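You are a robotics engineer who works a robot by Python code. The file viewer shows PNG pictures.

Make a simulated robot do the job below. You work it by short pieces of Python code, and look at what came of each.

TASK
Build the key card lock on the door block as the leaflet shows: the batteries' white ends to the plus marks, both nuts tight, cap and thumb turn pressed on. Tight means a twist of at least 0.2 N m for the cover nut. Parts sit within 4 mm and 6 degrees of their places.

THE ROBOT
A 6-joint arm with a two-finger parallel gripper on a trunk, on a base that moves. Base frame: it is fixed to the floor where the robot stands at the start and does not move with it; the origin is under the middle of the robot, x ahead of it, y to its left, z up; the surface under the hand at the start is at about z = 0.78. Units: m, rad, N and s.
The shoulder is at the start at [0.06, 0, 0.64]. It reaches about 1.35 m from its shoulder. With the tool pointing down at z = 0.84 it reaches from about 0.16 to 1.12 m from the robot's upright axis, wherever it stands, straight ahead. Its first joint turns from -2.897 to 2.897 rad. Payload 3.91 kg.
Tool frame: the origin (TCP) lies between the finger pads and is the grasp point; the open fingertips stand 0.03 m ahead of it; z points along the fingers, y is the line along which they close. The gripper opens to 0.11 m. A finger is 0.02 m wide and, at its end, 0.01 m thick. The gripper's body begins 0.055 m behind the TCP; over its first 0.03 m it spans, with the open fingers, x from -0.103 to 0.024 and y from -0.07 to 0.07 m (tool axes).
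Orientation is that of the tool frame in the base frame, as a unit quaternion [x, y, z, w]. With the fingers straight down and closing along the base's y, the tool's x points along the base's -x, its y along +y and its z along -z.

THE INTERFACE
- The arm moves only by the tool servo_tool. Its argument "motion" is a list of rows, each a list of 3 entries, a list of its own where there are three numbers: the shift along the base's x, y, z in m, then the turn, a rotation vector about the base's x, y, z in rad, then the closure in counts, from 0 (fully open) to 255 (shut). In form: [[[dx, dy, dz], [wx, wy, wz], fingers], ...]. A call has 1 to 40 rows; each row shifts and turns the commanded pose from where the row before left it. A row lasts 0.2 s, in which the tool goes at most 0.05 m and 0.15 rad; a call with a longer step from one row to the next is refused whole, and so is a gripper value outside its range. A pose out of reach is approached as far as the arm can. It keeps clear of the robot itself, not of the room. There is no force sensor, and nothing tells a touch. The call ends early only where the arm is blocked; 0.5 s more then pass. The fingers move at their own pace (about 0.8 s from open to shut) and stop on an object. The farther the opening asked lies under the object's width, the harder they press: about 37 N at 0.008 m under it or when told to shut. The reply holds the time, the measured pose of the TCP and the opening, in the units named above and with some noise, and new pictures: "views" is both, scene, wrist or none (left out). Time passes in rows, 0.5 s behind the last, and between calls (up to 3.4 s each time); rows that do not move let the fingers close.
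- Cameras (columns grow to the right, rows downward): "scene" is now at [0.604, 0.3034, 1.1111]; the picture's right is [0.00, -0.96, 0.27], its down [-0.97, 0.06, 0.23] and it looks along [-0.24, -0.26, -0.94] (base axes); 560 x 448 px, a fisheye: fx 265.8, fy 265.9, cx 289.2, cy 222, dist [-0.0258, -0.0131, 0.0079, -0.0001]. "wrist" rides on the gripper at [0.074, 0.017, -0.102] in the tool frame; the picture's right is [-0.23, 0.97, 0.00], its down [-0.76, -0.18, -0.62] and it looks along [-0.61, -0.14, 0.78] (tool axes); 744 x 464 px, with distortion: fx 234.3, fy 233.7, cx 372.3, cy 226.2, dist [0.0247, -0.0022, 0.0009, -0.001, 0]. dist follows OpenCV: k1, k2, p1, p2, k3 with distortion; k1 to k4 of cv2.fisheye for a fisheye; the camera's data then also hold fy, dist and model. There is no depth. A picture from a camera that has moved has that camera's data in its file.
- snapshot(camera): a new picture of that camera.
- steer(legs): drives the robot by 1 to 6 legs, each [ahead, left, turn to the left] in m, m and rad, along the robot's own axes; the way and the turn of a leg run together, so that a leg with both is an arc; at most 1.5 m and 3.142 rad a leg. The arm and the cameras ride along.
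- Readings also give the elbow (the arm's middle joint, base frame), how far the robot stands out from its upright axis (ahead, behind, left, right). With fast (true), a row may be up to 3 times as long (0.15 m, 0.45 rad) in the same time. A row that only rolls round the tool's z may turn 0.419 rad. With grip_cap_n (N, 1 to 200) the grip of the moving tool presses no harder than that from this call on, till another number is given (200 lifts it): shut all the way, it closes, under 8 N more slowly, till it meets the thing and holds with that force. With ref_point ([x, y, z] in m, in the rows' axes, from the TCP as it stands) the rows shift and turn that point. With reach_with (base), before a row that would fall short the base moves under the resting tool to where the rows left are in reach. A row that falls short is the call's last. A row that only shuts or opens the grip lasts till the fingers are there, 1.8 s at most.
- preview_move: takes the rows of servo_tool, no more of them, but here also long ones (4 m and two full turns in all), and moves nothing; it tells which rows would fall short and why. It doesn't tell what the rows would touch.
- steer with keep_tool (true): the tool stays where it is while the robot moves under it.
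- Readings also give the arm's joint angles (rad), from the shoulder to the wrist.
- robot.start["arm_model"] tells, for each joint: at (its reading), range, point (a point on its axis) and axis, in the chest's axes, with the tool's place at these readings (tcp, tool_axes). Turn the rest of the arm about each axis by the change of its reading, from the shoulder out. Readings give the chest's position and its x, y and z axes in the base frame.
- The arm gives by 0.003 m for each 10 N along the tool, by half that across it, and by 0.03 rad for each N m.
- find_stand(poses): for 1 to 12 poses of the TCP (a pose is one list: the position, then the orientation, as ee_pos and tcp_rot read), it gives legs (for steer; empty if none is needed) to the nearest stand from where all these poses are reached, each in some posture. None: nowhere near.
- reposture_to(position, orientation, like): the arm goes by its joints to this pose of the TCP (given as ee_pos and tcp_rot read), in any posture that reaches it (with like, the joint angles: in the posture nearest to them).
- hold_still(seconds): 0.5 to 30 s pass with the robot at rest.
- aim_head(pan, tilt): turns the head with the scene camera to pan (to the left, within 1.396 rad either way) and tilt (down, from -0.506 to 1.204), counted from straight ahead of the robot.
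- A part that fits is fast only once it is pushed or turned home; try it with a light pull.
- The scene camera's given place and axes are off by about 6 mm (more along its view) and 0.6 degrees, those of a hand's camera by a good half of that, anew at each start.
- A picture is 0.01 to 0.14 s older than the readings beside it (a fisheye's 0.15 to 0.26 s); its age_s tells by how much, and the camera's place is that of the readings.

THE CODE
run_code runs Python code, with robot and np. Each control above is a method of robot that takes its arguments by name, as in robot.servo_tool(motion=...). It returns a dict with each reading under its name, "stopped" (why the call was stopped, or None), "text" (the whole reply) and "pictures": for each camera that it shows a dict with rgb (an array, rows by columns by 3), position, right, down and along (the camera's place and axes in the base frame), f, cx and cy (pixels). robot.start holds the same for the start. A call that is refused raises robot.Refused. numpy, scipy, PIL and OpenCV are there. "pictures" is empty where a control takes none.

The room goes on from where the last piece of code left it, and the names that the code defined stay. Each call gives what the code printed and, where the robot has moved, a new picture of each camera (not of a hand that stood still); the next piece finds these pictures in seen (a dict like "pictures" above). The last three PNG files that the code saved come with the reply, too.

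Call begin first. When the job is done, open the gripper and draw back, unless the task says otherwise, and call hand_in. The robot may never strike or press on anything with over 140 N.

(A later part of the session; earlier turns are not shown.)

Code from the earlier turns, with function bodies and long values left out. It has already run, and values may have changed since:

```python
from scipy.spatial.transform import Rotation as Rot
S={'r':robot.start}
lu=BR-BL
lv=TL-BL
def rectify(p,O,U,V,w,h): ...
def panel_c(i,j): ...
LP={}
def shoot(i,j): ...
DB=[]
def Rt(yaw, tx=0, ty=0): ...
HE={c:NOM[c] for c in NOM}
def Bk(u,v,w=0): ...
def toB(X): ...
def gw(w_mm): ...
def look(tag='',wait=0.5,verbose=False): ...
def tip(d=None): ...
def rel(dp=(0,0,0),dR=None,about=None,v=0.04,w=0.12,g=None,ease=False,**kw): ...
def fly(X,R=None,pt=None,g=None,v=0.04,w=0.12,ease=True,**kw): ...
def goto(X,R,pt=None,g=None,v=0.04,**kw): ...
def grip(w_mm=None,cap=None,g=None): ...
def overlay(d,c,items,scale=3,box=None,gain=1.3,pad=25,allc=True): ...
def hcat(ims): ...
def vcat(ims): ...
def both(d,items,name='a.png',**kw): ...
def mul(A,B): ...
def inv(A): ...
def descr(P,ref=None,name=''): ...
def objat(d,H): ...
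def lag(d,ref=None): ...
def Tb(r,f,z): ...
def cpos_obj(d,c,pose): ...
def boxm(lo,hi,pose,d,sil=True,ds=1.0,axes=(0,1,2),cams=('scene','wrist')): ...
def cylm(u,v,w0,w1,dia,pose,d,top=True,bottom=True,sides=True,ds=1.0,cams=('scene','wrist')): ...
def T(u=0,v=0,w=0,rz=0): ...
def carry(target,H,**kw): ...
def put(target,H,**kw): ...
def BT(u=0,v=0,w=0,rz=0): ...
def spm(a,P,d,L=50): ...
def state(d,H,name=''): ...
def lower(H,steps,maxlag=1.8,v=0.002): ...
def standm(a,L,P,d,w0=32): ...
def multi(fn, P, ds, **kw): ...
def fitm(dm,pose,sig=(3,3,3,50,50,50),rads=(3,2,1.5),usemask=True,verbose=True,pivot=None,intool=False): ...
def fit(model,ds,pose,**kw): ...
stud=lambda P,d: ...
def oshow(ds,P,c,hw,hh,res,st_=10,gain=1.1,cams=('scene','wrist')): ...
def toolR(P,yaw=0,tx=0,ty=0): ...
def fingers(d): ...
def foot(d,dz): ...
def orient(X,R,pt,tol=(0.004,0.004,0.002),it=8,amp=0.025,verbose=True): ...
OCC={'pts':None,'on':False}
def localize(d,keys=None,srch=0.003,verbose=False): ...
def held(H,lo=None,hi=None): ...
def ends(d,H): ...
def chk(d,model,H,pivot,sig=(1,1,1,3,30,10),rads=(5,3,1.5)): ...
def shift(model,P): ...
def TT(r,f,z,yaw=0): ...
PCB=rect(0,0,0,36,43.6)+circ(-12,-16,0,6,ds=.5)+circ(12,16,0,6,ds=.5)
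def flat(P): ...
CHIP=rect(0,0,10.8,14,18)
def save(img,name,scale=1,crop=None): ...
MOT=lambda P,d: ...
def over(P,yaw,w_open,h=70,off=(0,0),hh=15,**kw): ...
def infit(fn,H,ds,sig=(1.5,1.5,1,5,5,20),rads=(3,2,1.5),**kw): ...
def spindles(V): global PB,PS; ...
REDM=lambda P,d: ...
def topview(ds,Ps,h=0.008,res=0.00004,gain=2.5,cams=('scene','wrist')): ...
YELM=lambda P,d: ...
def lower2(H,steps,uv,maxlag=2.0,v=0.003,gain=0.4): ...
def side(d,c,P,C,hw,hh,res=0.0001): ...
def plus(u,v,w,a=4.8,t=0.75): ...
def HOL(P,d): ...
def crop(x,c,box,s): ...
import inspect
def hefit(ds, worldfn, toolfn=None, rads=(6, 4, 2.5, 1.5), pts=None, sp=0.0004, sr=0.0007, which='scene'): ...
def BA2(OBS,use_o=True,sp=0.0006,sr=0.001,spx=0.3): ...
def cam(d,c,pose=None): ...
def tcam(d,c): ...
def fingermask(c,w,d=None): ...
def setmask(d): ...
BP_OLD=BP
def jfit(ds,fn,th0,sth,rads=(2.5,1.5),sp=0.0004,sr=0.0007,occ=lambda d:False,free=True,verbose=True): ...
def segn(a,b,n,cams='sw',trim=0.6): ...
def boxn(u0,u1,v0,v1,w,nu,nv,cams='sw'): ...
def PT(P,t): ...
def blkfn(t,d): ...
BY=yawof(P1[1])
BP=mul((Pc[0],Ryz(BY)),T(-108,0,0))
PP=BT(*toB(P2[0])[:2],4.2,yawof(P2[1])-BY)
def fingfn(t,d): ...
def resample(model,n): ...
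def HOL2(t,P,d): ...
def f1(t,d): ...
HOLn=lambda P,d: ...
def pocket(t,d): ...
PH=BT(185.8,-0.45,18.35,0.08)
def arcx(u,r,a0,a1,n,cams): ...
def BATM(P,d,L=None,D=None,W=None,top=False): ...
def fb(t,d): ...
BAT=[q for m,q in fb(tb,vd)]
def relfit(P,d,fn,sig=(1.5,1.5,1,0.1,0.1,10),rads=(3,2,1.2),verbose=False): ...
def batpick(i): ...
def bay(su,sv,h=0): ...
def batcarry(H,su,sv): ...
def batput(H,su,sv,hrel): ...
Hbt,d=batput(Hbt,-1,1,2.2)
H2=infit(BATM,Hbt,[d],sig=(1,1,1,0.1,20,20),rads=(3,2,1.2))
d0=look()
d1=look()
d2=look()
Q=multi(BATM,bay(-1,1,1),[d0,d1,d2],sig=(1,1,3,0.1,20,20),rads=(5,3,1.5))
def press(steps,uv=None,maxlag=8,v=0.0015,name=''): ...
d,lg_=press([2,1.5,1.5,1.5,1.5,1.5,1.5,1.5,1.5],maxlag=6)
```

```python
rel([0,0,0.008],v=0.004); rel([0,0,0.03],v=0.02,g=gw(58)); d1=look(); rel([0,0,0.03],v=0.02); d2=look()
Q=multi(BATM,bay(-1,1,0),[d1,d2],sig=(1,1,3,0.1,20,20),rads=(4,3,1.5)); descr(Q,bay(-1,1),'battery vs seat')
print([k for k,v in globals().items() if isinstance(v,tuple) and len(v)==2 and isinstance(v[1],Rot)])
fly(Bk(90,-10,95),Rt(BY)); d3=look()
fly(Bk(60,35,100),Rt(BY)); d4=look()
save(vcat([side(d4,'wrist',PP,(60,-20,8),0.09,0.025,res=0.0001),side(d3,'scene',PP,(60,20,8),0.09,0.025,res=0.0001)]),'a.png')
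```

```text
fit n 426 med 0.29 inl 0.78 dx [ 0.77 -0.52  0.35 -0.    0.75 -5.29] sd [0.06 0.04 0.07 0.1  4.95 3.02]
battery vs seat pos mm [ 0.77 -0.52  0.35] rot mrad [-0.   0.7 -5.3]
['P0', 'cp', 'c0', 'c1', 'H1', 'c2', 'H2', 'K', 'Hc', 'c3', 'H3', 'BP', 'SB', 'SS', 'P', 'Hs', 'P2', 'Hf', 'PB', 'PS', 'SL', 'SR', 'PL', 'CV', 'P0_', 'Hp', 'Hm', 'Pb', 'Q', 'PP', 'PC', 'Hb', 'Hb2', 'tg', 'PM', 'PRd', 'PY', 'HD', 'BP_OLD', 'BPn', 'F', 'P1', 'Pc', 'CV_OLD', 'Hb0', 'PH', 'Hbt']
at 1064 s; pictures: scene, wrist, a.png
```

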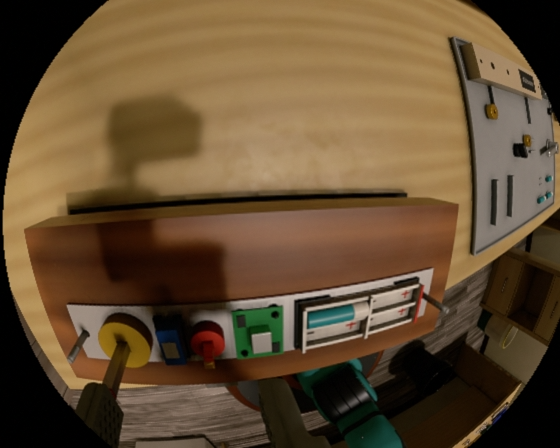

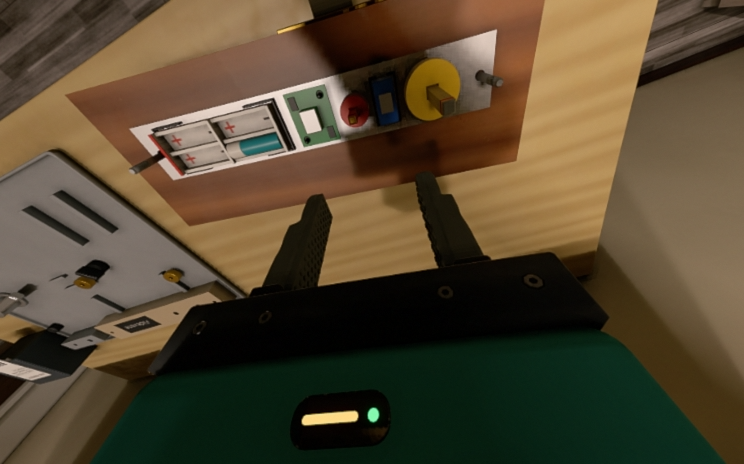

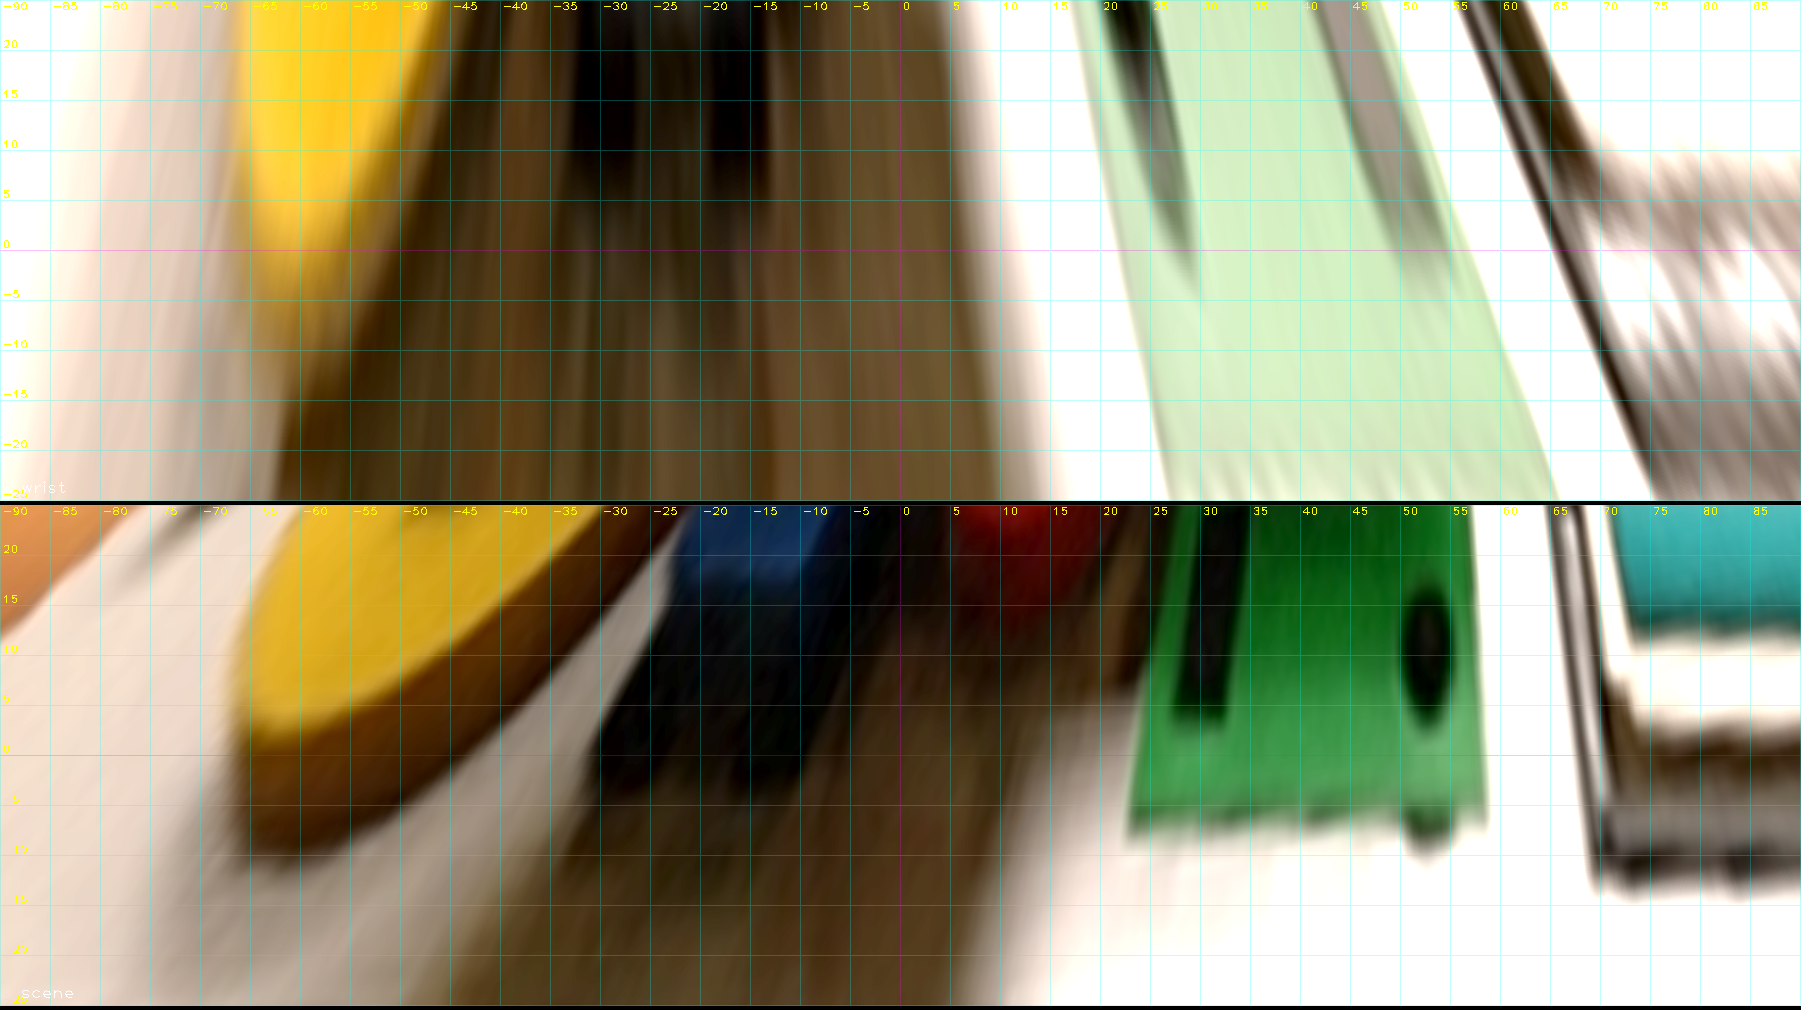

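```python
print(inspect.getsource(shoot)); 
for k in ('PC','PM','PRd','PY','Pb','PL'): descr(globals()[k],BP_OLD,k)
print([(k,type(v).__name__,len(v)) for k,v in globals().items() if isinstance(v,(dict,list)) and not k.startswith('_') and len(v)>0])
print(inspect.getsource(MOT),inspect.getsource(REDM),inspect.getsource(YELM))
import os; print(os.getcwd(), os.listdir('.'))
```

```text
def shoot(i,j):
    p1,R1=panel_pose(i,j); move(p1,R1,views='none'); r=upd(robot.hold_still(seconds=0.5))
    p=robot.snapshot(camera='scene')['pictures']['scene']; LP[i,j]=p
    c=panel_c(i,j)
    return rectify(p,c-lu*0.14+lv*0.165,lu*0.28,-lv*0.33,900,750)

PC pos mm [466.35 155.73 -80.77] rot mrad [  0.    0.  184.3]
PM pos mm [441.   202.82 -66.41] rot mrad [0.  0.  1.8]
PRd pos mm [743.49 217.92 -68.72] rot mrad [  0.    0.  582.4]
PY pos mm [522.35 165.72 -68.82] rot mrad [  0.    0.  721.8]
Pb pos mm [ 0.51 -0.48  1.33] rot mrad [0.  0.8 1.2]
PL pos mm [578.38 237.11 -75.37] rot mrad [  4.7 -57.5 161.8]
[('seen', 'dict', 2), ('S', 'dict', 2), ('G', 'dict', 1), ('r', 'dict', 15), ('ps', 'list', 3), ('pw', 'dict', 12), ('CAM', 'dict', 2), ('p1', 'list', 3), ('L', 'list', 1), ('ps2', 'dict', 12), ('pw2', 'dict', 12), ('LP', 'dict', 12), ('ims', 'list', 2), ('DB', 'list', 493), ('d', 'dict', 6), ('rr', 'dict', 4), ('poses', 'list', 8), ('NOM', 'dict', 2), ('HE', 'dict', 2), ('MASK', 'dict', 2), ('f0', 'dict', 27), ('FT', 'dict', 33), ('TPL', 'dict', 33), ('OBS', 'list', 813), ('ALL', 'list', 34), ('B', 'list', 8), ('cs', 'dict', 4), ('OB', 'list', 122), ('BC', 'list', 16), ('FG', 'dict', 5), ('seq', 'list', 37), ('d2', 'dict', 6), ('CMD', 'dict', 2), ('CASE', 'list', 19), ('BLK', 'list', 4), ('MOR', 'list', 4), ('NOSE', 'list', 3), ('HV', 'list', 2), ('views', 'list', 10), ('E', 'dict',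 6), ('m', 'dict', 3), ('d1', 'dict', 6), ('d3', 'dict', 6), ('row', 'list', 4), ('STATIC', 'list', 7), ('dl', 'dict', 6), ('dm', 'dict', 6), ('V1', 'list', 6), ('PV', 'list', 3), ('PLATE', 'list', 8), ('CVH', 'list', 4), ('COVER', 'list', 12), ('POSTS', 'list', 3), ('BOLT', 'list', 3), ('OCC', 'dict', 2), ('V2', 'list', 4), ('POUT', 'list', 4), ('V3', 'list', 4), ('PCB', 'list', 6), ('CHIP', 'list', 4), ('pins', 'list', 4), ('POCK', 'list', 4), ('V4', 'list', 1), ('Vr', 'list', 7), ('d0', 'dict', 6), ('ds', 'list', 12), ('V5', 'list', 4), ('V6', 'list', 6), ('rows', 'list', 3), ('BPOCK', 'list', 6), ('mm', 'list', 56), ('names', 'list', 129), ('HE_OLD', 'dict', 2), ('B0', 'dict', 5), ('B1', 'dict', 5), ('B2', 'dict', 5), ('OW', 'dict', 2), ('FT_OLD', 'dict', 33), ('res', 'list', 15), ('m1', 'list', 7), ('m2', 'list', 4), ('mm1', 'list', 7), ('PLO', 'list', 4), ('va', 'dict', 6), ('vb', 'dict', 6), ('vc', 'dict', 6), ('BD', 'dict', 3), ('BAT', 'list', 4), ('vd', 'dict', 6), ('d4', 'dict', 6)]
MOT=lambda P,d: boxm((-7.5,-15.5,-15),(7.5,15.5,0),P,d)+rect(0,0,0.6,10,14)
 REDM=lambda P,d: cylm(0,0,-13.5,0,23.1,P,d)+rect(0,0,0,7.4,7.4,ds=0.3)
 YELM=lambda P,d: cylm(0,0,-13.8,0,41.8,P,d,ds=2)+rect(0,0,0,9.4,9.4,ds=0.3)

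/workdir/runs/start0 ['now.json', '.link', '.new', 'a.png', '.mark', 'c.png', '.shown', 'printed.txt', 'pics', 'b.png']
at 1064 s; pictures: none, as the robot has not moved
```

```python
def pan(i,j,s=(620,520)):
    c=panel_c(i,j); return np.array(rectify(LP[i,j],c-lu*0.14+lv*0.165,lu*0.28,-lv*0.33,*s))
ks=sorted(LP); print(ks)
ims=[pan(*k) for k in ks]
save(vcat([hcat(ims[0:3]),hcat(ims[3:6])]),'a.png'); save(vcat([hcat(ims[6:9]),hcat(ims[9:12])]),'b.png')
```

```text
[(0, 0), (0, 1), (0, 2), (0, 3), (1, 0), (1, 1), (1, 2), (1, 3), (2, 0), (2, 1), (2, 2), (2, 3)]
at 1064 s; pictures: a.png, b.png
```

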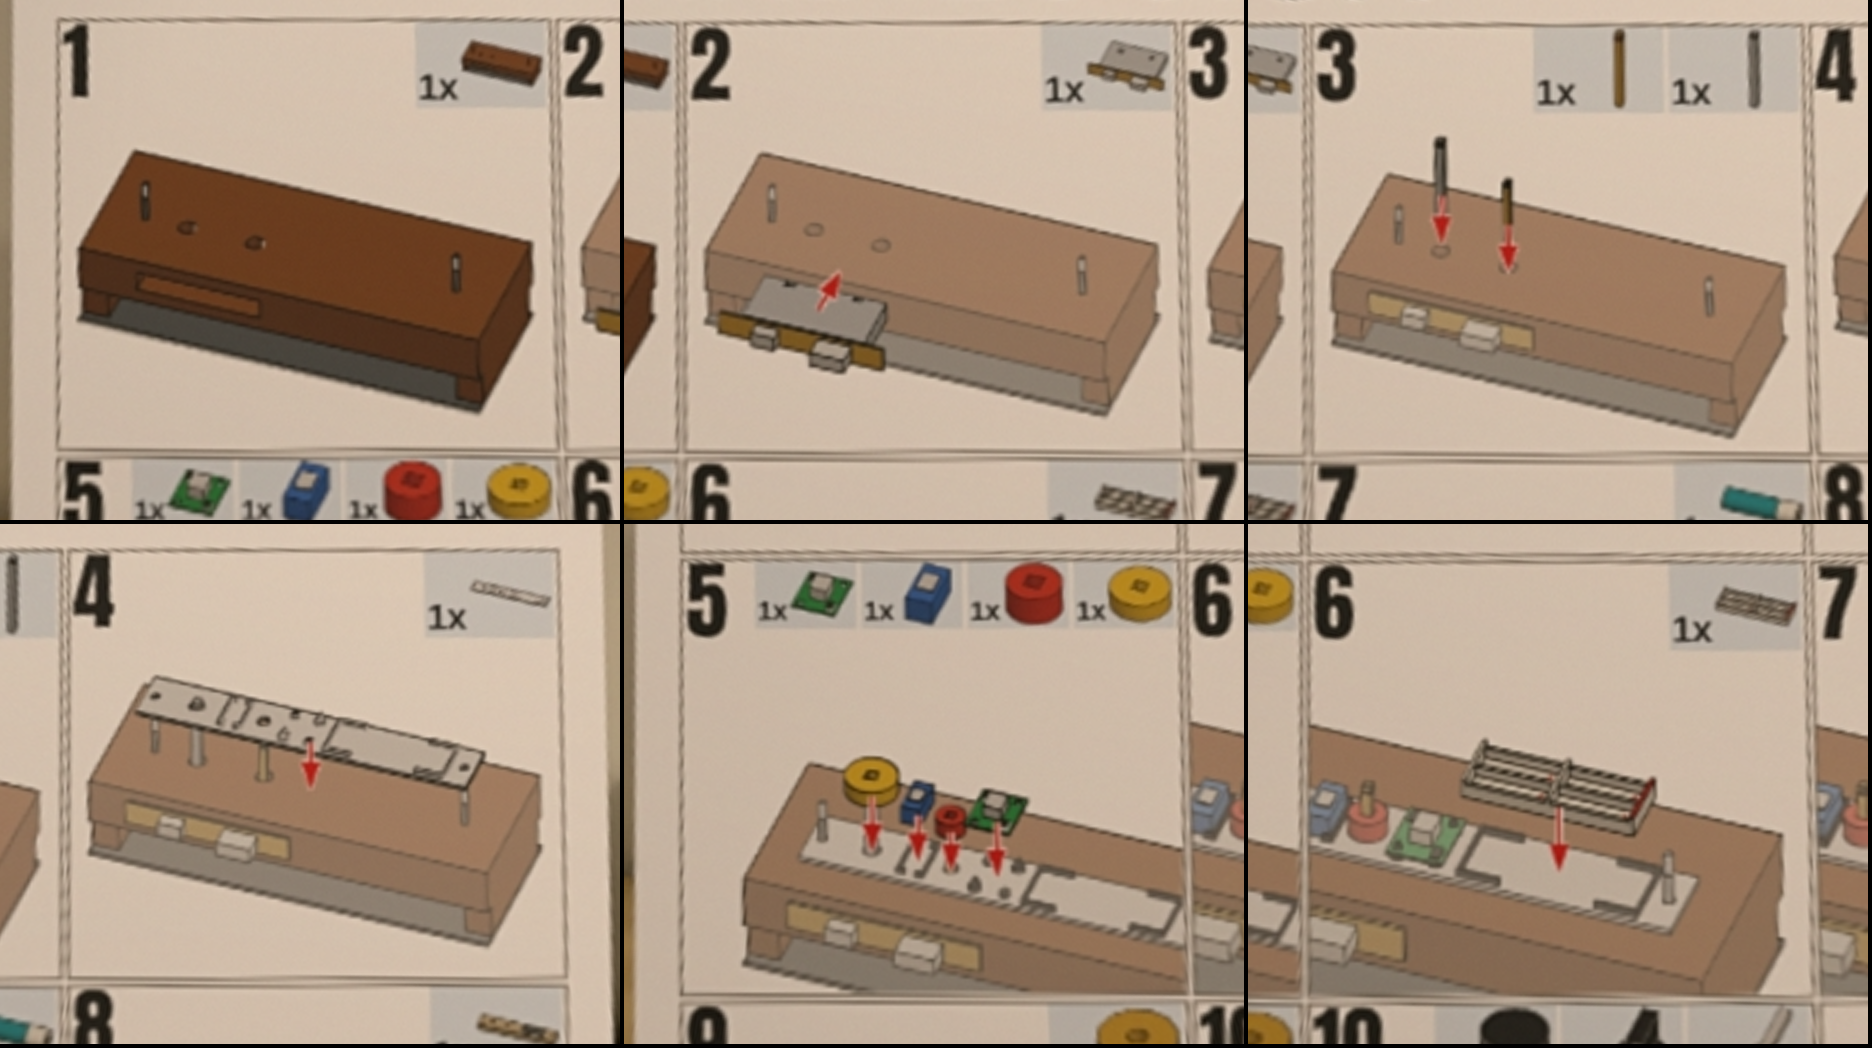

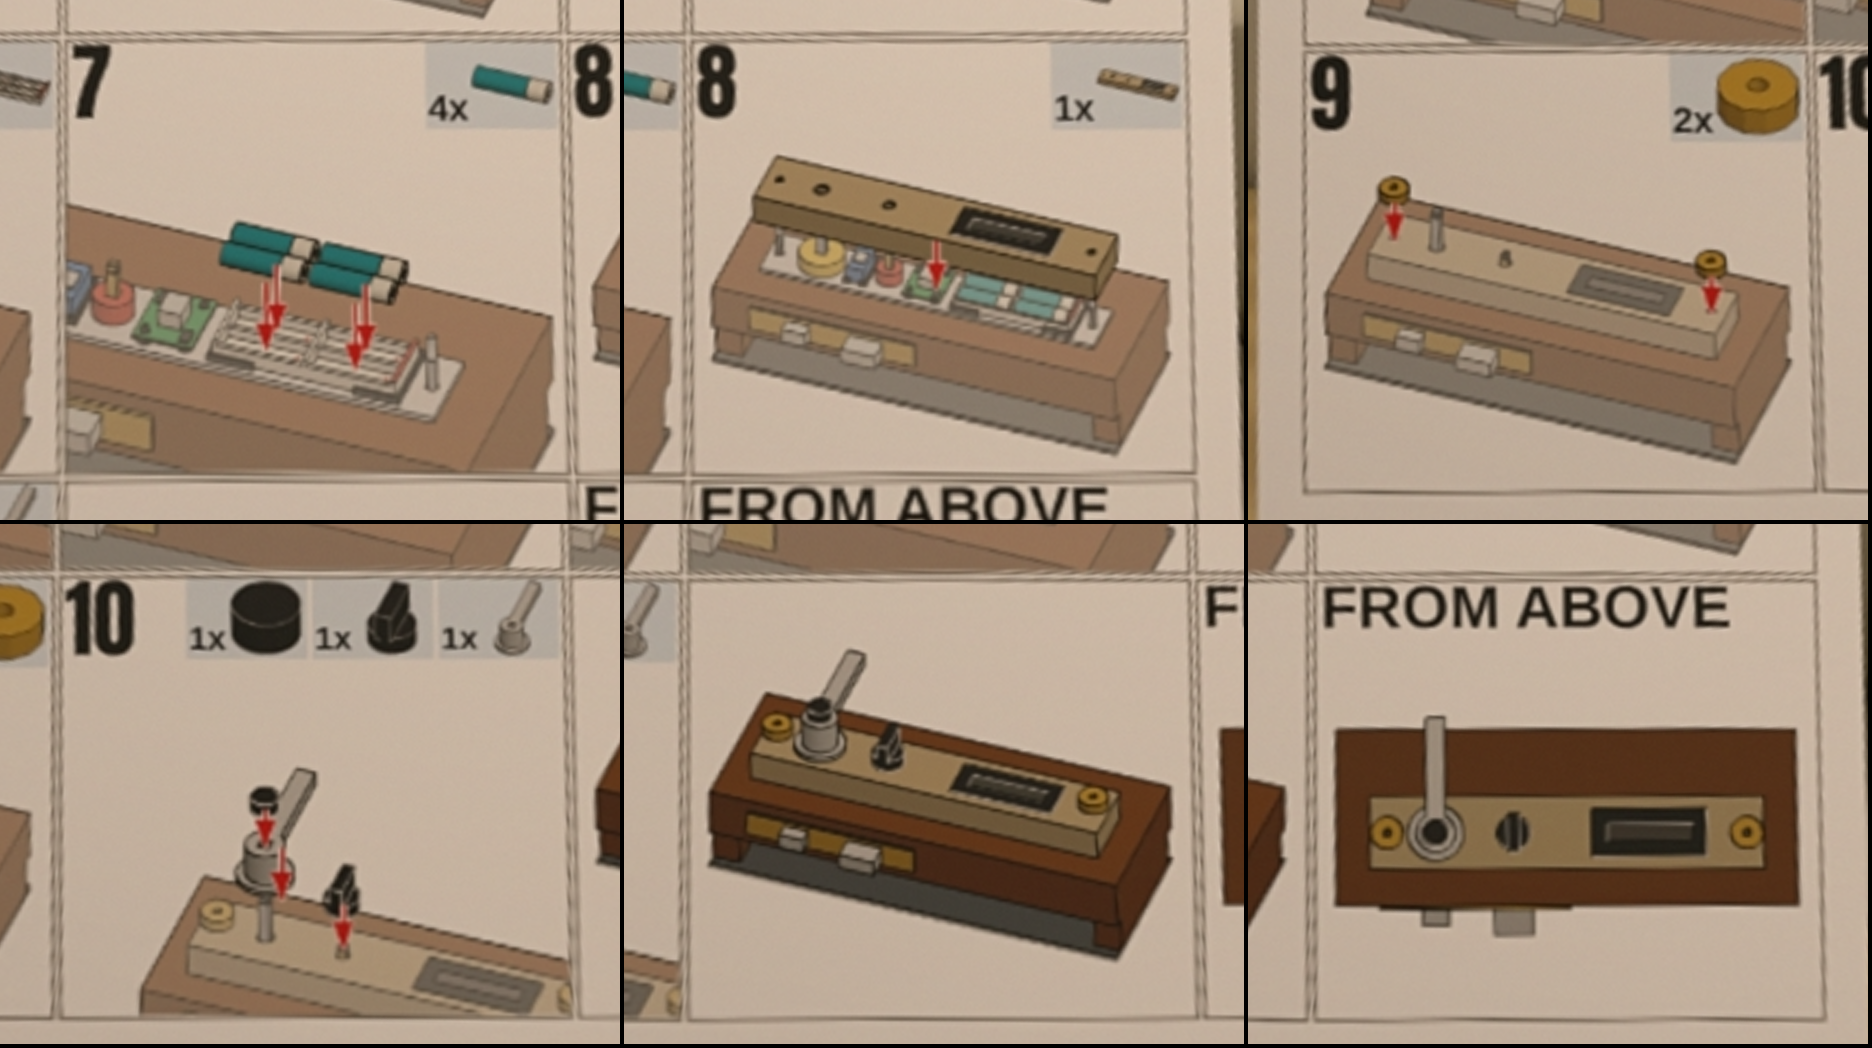

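```python
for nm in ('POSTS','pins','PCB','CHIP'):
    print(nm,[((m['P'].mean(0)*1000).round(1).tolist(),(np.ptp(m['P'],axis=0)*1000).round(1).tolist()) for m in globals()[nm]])
VV=[d1,d2,d3,d4,DB[422],DB[424]]
for nm,fn,P in (('motor',MOT,BT(37,-0.6,19.2)),('red',REDM,BT(64.3,0,18)),('yellow',YELM,BT(0.6,-0.3,18.2))):
    Q=multi(fn,P,VV,sig=(2,2,3,10,10,10),rads=(4,2.5,1.5)); descr(Q,BP,nm)
Q=fit(PCB+CHIP,VV,BT(101,-0.6,10.5),sig=(2,2,3,10,10,20),rads=(4,2.5,1.5)); descr(Q,BP,'pcb')
save(hcat([overlay(x,c,[(PCB+CHIP,Q,(255,0,255))],scale=None,allc=False) for x,c in((d2,'scene'),(d2,'wrist'))]),'a.png')
```

```text
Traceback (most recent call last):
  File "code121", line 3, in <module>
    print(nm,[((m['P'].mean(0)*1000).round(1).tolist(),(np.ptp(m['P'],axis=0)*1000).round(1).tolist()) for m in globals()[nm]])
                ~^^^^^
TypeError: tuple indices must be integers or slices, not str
at 1064 s; pictures: none, as the robot has not moved
```

```python
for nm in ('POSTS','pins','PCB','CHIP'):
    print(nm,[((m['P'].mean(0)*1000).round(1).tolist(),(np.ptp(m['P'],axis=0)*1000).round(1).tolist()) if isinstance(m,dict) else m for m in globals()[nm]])
VV=[d1,d2,d3,d4,DB[422],DB[424]]
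for nm,fn,P in (('motor',MOT,BT(37,-0.6,19.2)),('red',REDM,BT(64.3,0,18)),('yellow',YELM,BT(0.6,-0.3,18.2))):
    Q=multi(fn,P,VV,sig=(2,2,3,10,10,10),rads=(4,2.5,1.5)); descr(Q,BP,nm)
Q=fit(PCB+CHIP,VV,BT(101,-0.6,10.5),sig=(2,2,3,10,10,20),rads=(4,2.5,1.5)); descr(Q,BP,'pcb')
save(hcat([overlay(x,c,[(PCB+CHIP,Q,(255,0,255))],scale=None,allc=False) for x,c in((d2,'scene'),(d2,'wrist'))]),'a.png')
```

```text
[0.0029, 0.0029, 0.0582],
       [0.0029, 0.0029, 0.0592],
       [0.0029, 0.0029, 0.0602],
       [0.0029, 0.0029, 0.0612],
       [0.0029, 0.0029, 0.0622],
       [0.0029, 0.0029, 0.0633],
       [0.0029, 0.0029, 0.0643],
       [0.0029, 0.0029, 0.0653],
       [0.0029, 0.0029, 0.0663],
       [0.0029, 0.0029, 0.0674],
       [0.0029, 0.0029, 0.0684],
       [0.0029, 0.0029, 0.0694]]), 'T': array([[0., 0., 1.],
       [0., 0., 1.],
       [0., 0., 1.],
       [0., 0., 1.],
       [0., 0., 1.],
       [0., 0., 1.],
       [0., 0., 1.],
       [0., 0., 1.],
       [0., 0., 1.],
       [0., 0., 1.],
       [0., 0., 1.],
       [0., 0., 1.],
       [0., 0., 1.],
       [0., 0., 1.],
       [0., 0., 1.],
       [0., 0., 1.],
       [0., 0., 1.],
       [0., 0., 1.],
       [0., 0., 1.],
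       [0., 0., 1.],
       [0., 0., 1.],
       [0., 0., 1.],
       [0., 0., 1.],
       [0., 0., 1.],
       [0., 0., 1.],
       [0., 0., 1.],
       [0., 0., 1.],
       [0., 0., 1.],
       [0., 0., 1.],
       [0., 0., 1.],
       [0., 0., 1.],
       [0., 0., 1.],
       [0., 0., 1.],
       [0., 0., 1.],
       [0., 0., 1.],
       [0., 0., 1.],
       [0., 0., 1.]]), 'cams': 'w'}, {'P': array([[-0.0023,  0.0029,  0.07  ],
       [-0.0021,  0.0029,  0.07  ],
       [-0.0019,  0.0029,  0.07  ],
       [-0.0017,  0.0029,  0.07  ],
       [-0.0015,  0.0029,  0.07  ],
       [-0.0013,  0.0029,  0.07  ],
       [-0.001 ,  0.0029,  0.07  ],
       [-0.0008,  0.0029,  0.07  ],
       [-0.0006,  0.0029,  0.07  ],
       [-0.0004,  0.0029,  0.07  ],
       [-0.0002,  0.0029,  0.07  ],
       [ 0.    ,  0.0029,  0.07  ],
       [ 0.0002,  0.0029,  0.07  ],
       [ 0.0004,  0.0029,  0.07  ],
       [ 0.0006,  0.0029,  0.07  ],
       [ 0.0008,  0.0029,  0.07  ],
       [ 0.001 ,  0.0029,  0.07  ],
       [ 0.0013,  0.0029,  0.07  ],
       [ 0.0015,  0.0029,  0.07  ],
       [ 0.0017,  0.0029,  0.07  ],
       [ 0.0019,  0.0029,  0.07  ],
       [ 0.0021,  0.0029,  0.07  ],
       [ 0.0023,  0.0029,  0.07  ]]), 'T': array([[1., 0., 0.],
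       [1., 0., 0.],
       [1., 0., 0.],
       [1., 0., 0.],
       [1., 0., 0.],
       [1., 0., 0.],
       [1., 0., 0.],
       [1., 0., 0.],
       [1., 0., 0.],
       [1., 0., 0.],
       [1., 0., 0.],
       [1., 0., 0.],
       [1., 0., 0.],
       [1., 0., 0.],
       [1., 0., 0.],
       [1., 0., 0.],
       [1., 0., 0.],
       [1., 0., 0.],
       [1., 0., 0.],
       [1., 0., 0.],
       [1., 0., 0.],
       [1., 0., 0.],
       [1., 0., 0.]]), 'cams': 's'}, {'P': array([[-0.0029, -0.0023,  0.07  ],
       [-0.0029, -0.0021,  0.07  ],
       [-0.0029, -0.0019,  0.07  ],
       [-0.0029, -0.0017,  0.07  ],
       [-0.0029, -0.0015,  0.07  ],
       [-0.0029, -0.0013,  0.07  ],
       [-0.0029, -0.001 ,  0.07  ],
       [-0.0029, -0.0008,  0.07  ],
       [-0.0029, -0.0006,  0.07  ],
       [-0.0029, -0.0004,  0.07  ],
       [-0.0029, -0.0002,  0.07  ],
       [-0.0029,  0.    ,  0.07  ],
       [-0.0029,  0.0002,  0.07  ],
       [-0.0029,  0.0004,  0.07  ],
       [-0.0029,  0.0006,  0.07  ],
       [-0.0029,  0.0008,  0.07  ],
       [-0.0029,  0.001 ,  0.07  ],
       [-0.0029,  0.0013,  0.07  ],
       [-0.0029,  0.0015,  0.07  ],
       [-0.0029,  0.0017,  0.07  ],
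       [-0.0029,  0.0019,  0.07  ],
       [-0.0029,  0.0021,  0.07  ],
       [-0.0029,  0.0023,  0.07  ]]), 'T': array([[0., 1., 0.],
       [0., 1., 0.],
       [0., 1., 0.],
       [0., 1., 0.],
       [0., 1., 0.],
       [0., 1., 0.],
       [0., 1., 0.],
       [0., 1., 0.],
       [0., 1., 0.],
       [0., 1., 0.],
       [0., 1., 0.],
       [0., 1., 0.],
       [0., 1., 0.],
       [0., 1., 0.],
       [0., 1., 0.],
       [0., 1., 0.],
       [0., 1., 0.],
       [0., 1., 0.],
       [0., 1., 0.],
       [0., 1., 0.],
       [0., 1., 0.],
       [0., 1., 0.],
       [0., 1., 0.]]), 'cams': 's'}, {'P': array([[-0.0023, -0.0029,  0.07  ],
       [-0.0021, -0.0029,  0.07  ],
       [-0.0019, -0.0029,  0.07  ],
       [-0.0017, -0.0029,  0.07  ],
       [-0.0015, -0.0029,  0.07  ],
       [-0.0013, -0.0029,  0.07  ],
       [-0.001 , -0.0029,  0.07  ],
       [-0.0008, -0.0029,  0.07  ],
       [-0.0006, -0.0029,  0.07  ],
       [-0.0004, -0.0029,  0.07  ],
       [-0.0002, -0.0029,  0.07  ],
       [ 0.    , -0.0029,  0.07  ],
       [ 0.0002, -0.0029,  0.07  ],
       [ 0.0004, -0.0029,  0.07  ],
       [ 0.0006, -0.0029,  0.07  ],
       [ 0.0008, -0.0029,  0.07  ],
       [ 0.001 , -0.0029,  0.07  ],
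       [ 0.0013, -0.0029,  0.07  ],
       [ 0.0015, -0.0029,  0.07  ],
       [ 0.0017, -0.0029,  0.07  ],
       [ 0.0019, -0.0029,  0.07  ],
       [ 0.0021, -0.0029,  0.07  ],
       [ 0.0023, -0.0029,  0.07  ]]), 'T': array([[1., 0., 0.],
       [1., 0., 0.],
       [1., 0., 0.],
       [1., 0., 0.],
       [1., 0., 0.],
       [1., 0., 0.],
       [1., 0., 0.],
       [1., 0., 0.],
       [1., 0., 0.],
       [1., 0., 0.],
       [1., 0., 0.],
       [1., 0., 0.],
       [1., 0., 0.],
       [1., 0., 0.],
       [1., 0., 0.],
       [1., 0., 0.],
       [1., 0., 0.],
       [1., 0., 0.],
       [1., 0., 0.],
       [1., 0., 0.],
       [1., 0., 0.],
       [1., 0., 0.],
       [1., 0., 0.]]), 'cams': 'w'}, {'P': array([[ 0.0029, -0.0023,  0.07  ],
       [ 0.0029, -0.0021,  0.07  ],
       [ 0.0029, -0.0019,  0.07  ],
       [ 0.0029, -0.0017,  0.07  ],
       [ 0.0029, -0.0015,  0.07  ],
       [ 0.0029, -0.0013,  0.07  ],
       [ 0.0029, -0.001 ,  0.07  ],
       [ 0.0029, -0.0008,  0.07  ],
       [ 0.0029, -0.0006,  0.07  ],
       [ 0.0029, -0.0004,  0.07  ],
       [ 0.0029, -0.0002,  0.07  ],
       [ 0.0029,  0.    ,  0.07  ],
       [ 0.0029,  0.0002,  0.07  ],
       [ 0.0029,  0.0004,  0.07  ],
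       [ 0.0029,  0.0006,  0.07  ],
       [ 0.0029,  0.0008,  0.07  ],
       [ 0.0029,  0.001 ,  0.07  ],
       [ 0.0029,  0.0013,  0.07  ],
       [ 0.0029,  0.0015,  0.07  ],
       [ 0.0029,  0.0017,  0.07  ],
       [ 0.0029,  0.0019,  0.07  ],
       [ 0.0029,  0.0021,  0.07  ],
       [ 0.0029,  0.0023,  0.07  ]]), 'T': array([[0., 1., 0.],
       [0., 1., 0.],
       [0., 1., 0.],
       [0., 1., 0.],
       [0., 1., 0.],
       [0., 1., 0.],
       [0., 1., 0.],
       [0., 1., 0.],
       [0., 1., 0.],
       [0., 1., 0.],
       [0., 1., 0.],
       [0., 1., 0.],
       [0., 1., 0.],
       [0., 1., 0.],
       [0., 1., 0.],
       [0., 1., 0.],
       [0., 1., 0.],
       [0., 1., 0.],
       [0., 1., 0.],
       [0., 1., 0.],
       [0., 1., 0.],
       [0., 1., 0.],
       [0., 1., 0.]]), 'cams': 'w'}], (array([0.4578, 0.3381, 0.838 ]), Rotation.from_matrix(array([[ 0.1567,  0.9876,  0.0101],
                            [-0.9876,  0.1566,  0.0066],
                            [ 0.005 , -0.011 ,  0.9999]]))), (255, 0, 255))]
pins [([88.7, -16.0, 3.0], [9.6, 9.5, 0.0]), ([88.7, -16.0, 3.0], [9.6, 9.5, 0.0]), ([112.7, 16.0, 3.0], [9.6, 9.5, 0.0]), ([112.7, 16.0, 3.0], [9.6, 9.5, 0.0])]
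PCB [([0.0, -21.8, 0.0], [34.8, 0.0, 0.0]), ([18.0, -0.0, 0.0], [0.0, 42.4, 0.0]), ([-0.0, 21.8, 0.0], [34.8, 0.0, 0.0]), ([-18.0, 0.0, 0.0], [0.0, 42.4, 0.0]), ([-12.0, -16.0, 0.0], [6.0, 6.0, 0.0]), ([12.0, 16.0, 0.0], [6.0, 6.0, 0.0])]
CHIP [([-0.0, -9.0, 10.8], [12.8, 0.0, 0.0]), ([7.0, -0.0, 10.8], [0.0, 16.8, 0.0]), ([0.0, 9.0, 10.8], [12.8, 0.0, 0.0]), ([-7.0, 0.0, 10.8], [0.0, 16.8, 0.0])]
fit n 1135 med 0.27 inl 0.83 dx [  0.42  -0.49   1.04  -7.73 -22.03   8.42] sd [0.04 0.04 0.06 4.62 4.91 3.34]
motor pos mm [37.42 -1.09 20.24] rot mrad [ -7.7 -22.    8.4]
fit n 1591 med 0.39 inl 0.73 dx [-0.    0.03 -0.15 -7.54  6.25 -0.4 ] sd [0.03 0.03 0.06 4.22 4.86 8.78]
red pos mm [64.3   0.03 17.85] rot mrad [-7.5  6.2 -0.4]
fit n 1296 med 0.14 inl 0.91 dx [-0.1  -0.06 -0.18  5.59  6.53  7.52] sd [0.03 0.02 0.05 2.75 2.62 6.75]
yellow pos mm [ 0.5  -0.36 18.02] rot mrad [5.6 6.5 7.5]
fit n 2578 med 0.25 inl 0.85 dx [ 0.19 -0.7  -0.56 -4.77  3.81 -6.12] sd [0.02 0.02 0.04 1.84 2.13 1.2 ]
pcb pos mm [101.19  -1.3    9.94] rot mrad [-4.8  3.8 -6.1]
at 1064 s; pictures: a.png
```

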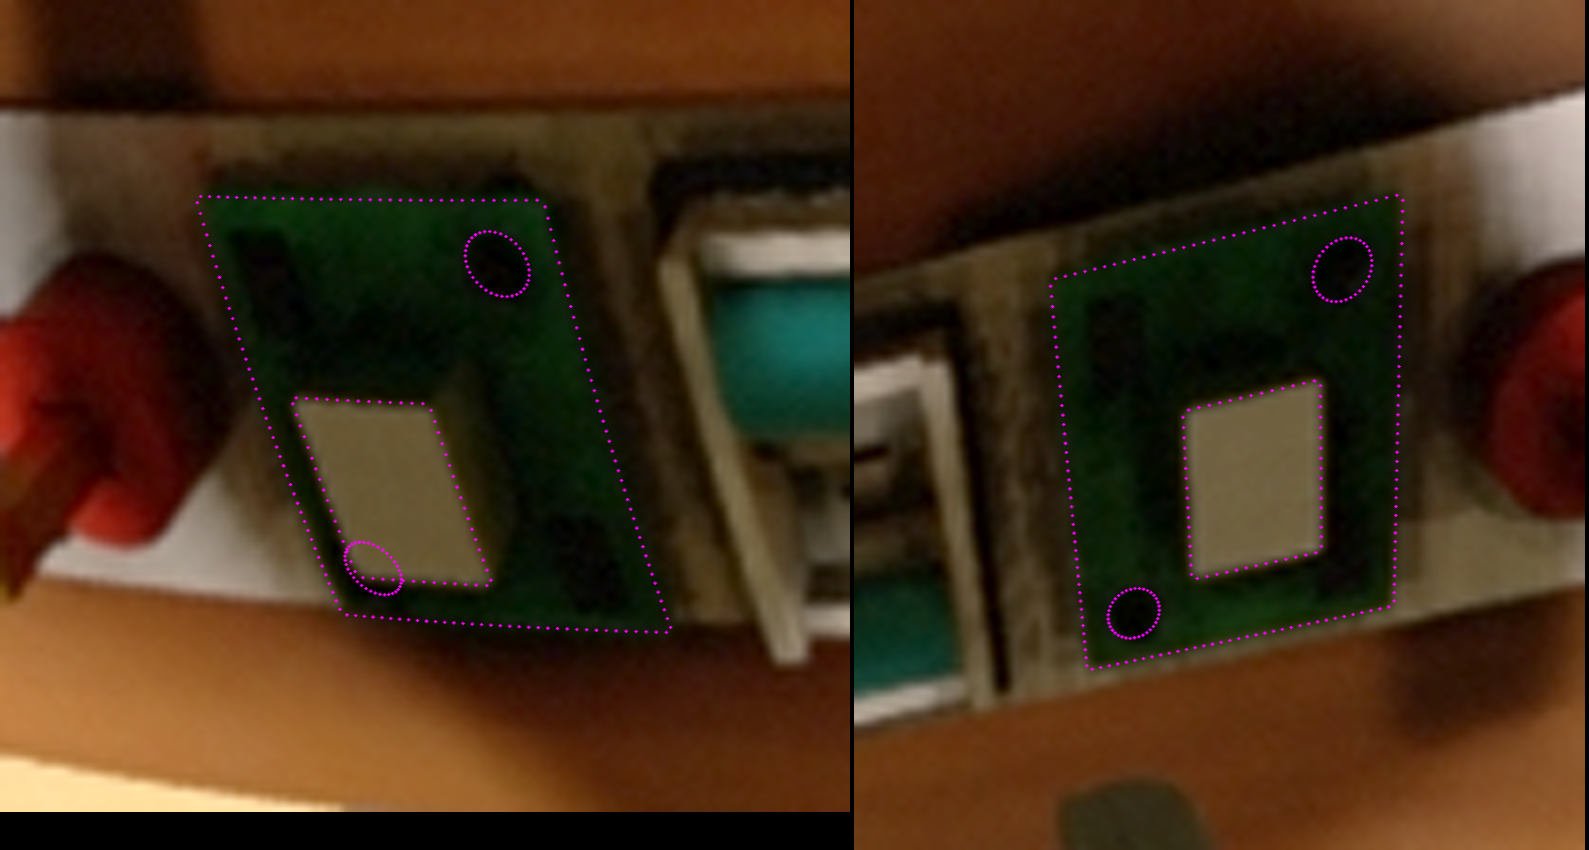

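```python
def tobat(i):
    fly(tip(look())*[1,1,0]+[0,0,0.965])
    P=BAT[i]; fly(mul(P,T(0,0,130))[0],toolR(P,0),g=gw(58)); fly(mul(P,T(0,0,30))[0])
    return batpick(i)
Hbt,d=tobat(1)
Hbt,d=batcarry(Hbt,1,1); state(d,Hbt)
both(d,[(BATM(objat(d,Hbt),d),objat(d,Hbt),(255,0,255)),(HOLn(PH,d),PH,(0,255,0))],allc=False)
```

```text
it 1 err mm [-0.93  0.75 -0.3 ] mrad [ 4.4 -0.4  3.8] cmd-meas [ 1.3 -2.3  0.9] nloc 1 w 0.0573
seen pos mm [ 0.51 -0.33  0.71] rot mrad [-0. -0. -6.]
it 4 err mm [ 0.92  0.84 -0.05] mrad [ 4.3 -0.4  3.4] cmd-meas [ 0.3 -3.1  1.3] nloc 0 w 0.0573
tip in battery frame [0.11 0.69 3.56]
w 0.0495
fit n 178 med 0.18 inl 0.96 dx [-0.02 -0.39 -0.28  0.    7.15 10.76] sd [0.08 0.05 0.06 0.1  3.89 3.36]
in-hand change pos mm [-0.02 -0.39 -0.28] rot mrad [ 0.   7.2 10.8]
H [0.61 0.45 3.23] 0.0495
it 1 err mm [-0.81  0.93 -0.41] mrad [2.4 0.7 1.6] cmd-meas [ 2.2 -2.6  1.3] nloc -1 w 0.0495
fit n 182 med 0.26 inl 0.93 dx [-0.02  0.08 -0.36 -0.   -8.12 -6.37] sd [0.08 0.06 0.07 0.1  4.8  4.16]
in-hand change pos mm [-0.02  0.08 -0.36] rot mrad [-0.  -8.1 -6.4]
H [0.54 0.47 3.59] 0.0495
 obj [210.77   8.    27.52] rot [-0.4 -5.7 -3.4] lag [3.  1.8 1.3] [ 0.4 -2.5 -1.6] w 0.0495
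at 1101 s; pictures: scene, wrist, a.png
```

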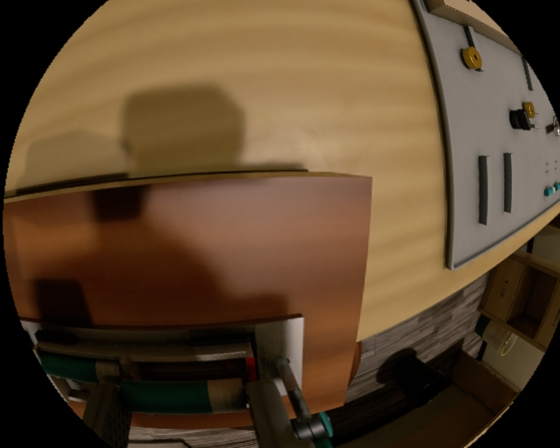

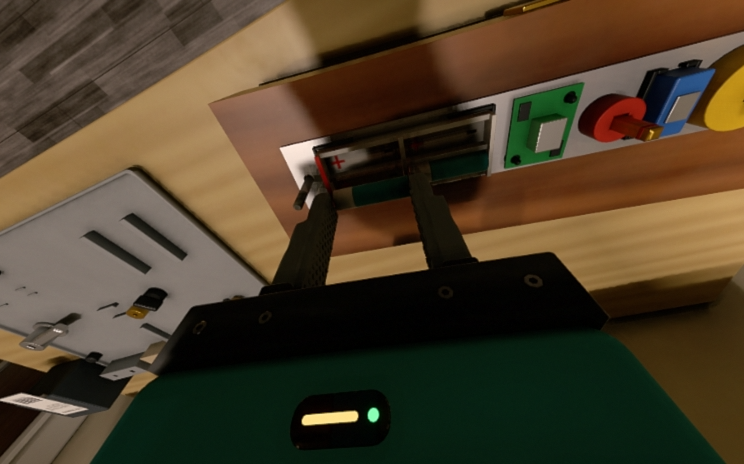

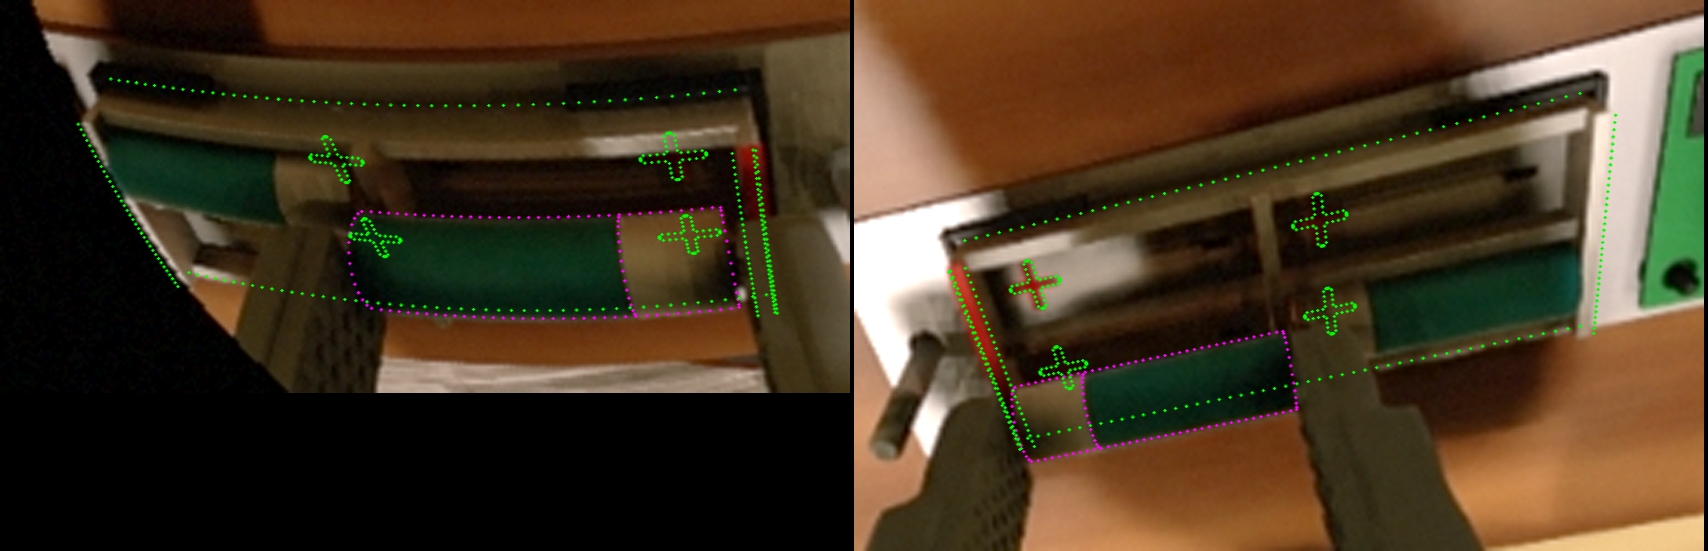

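```python
def refPH(ds):
    global PH
    OCC['on']=True
    try: Q=multi(HOLn,PH,ds,sig=(1,1,0.1,0.1,0.1,8),rads=(2.5,1.5,1))
    finally: OCC['on']=False
    descr(Q,BP,'holder'); PH=Q
held(None); refPH([d1,d2,d3,d4]); held(Hbt,(-26,-8,-8),(26,8,8)); refPH([d])
Hbt,d=batput(Hbt,1,1,4.4)
both(d,[(BATM(objat(d,Hbt),d),objat(d,Hbt),(255,0,255)),(HOLn(PH,d),PH,(0,255,0))],allc=False)
```

```text
fit n 2935 med 0.25 inl 0.93 dx [ 0.56 -0.14  0.14 -0.01 -0.01 -1.28] sd [0.02 0.02 0.03 0.1  0.1  0.55]
holder pos mm [186.36  -0.59  18.49] rot mrad [-0.  -0.   0.1]
fit n 295 med 0.38 inl 0.85 dx [ 0.06  0.44 -0.07  0.    0.01 -4.18] sd [0.05 0.06 0.07 0.1  0.1  1.61]
holder pos mm [186.41  -0.16  18.42] rot mrad [-0.  -0.  -4.1]
it 5 err mm [ 0.11 -0.37 -0.79] mrad [5.7 0.8 0. ] cmd-meas [ 1.  -1.2  1.7] nloc -1 w 0.0495
 obj [212.89   8.79  26.56] rot [ 0.1  5.7 -4.1] lag [1.5 0.8 1.7] [-0.1 -5.7 -0. ] w 0.0495
 obj [212.61   8.74  25.37] rot [-0.   5.8 -4.1] lag [1.7 0.8 1.3] [ 0.  -5.8  0. ] w 0.0495
 obj [213.34   8.67  23.21] rot [ 0.2  5.8 -4.2] lag [0.9 0.9 1.9] [-0.2 -5.8  0.1] w 0.0495
 obj [212.8    9.59  21.95] rot [ 0.1  5.7 -4.2] lag [1.1 0.  1.6] [-0.2 -5.7  0.2] w 0.0495
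 obj [212.49   8.24  20.43] rot [ 0.5  5.5 -4.4] lag [1.3 1.  1.5] [-0.5 -5.5  0.3] w 0.0495
 obj [212.26   9.11  19.12] rot [ 0.1  5.1 -4. ] lag [1.5 0.4 1.3] [-0.1 -5.1 -0.1] w 0.0495
fit n 154 med 0.27 inl 0.94 dx [-0.01  0.1  -0.14  0.   -8.24 -6.64] sd [0.08 0.07 0.08 0.1  5.57 4.88]
in-hand change pos mm [-0.01  0.1  -0.14] rot mrad [ 0.  -8.2 -6.6]
above seat [-0.26  0.47  4.63] tip [212.7   9.6  22.7]
at 1112 s; pictures: scene, wrist, a.png
```

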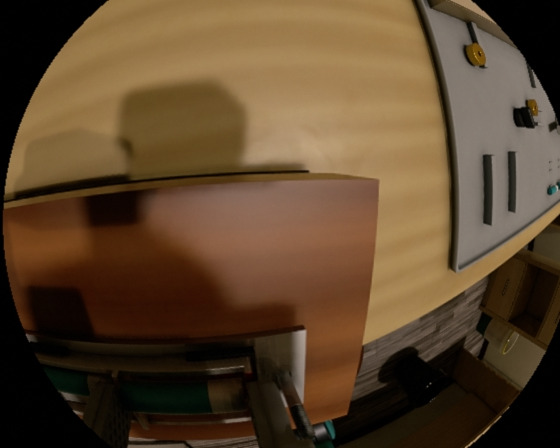

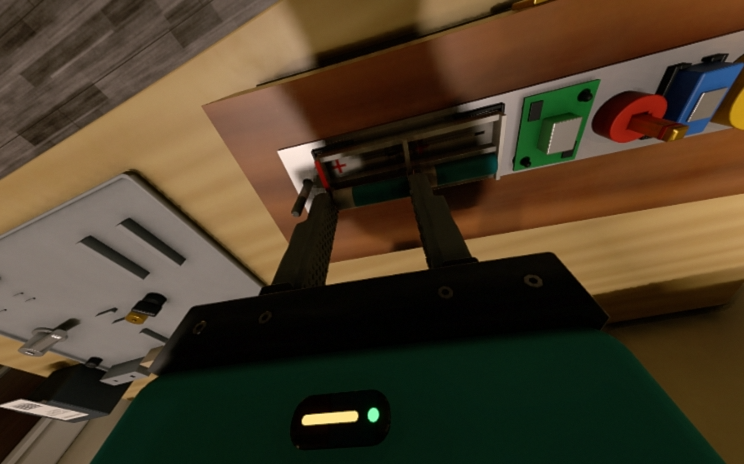

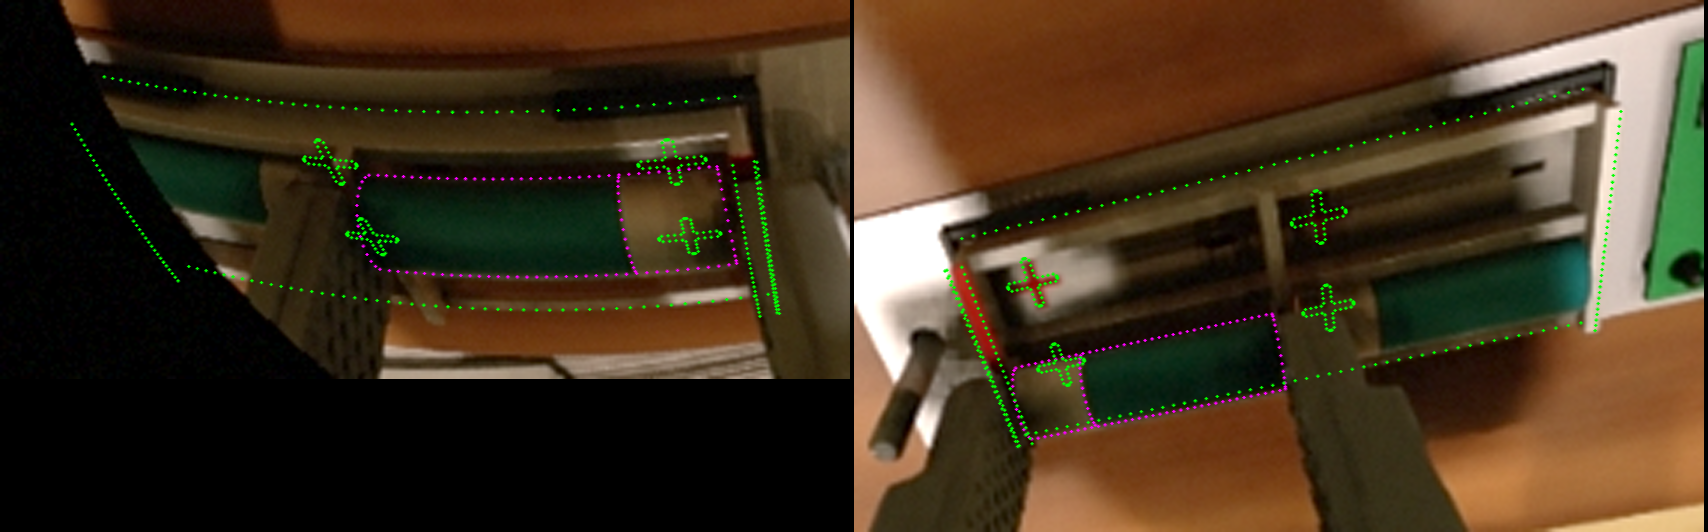

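```python
def batrelease(su,sv):
    grip(53.2); held(None); rel([0,0,0.008],v=0.004); rel([0,0,0.022],v=0.012); d1=look()
    Q=multi(BATM,bay(su,sv,3.8),[d1],sig=(1,1,3,0.1,20,20),rads=(4,3,1.5)); descr(Q,bay(su,sv),'battery vs seat'); return Q,d1
def batpress(su,sv):
    grip(g=255,cap=15)
    d=goto(mul(bay(su,sv),T(0.7,sv*0.7,7+3.8+3))[0],Rt(BY),it=2,v=0.012)
    d,lg_=press([3,2,2,1.5,1.5,1.5,1.5,1.5],maxlag=5.5)
    rel([0,0,0.008],v=0.004); rel([0,0,0.03],v=0.02); grip(58); d1=look(); rel([0,0,0.03],v=0.02); d2=look()
    Q=multi(BATM,bay(su,sv,0),[d1,d2],sig=(1,1,3,0.1,20,20),rads=(4,3,1.5)); descr(Q,bay(su,sv),'battery vs seat'); refPH([d1,d2]); return Q,d1,d2
rel([0,0,-0.0006]); Q,d1=batrelease(1,1)
if abs(mul(inv(bay(1,1)),Q)[0][2]-0.0038)<0.0012:
    Q,d1,d2=batpress(1,1)
both(d1,[(BATM(Q,d1),Q,(255,0,255)),(HOLn(PH,d1),PH,(0,255,0))],allc=False)
```

```text
fit n 211 med 0.24 inl 0.86 dx [ -0.2    0.5    1.26  -0.   -10.99   1.09] sd [0.07 0.06 0.09 0.1  6.21 4.16]
battery vs seat pos mm [-0.2   0.5   5.06] rot mrad [ -0.  -11.    1.1]
at 1116 s; pictures: scene, wrist, a.png
```

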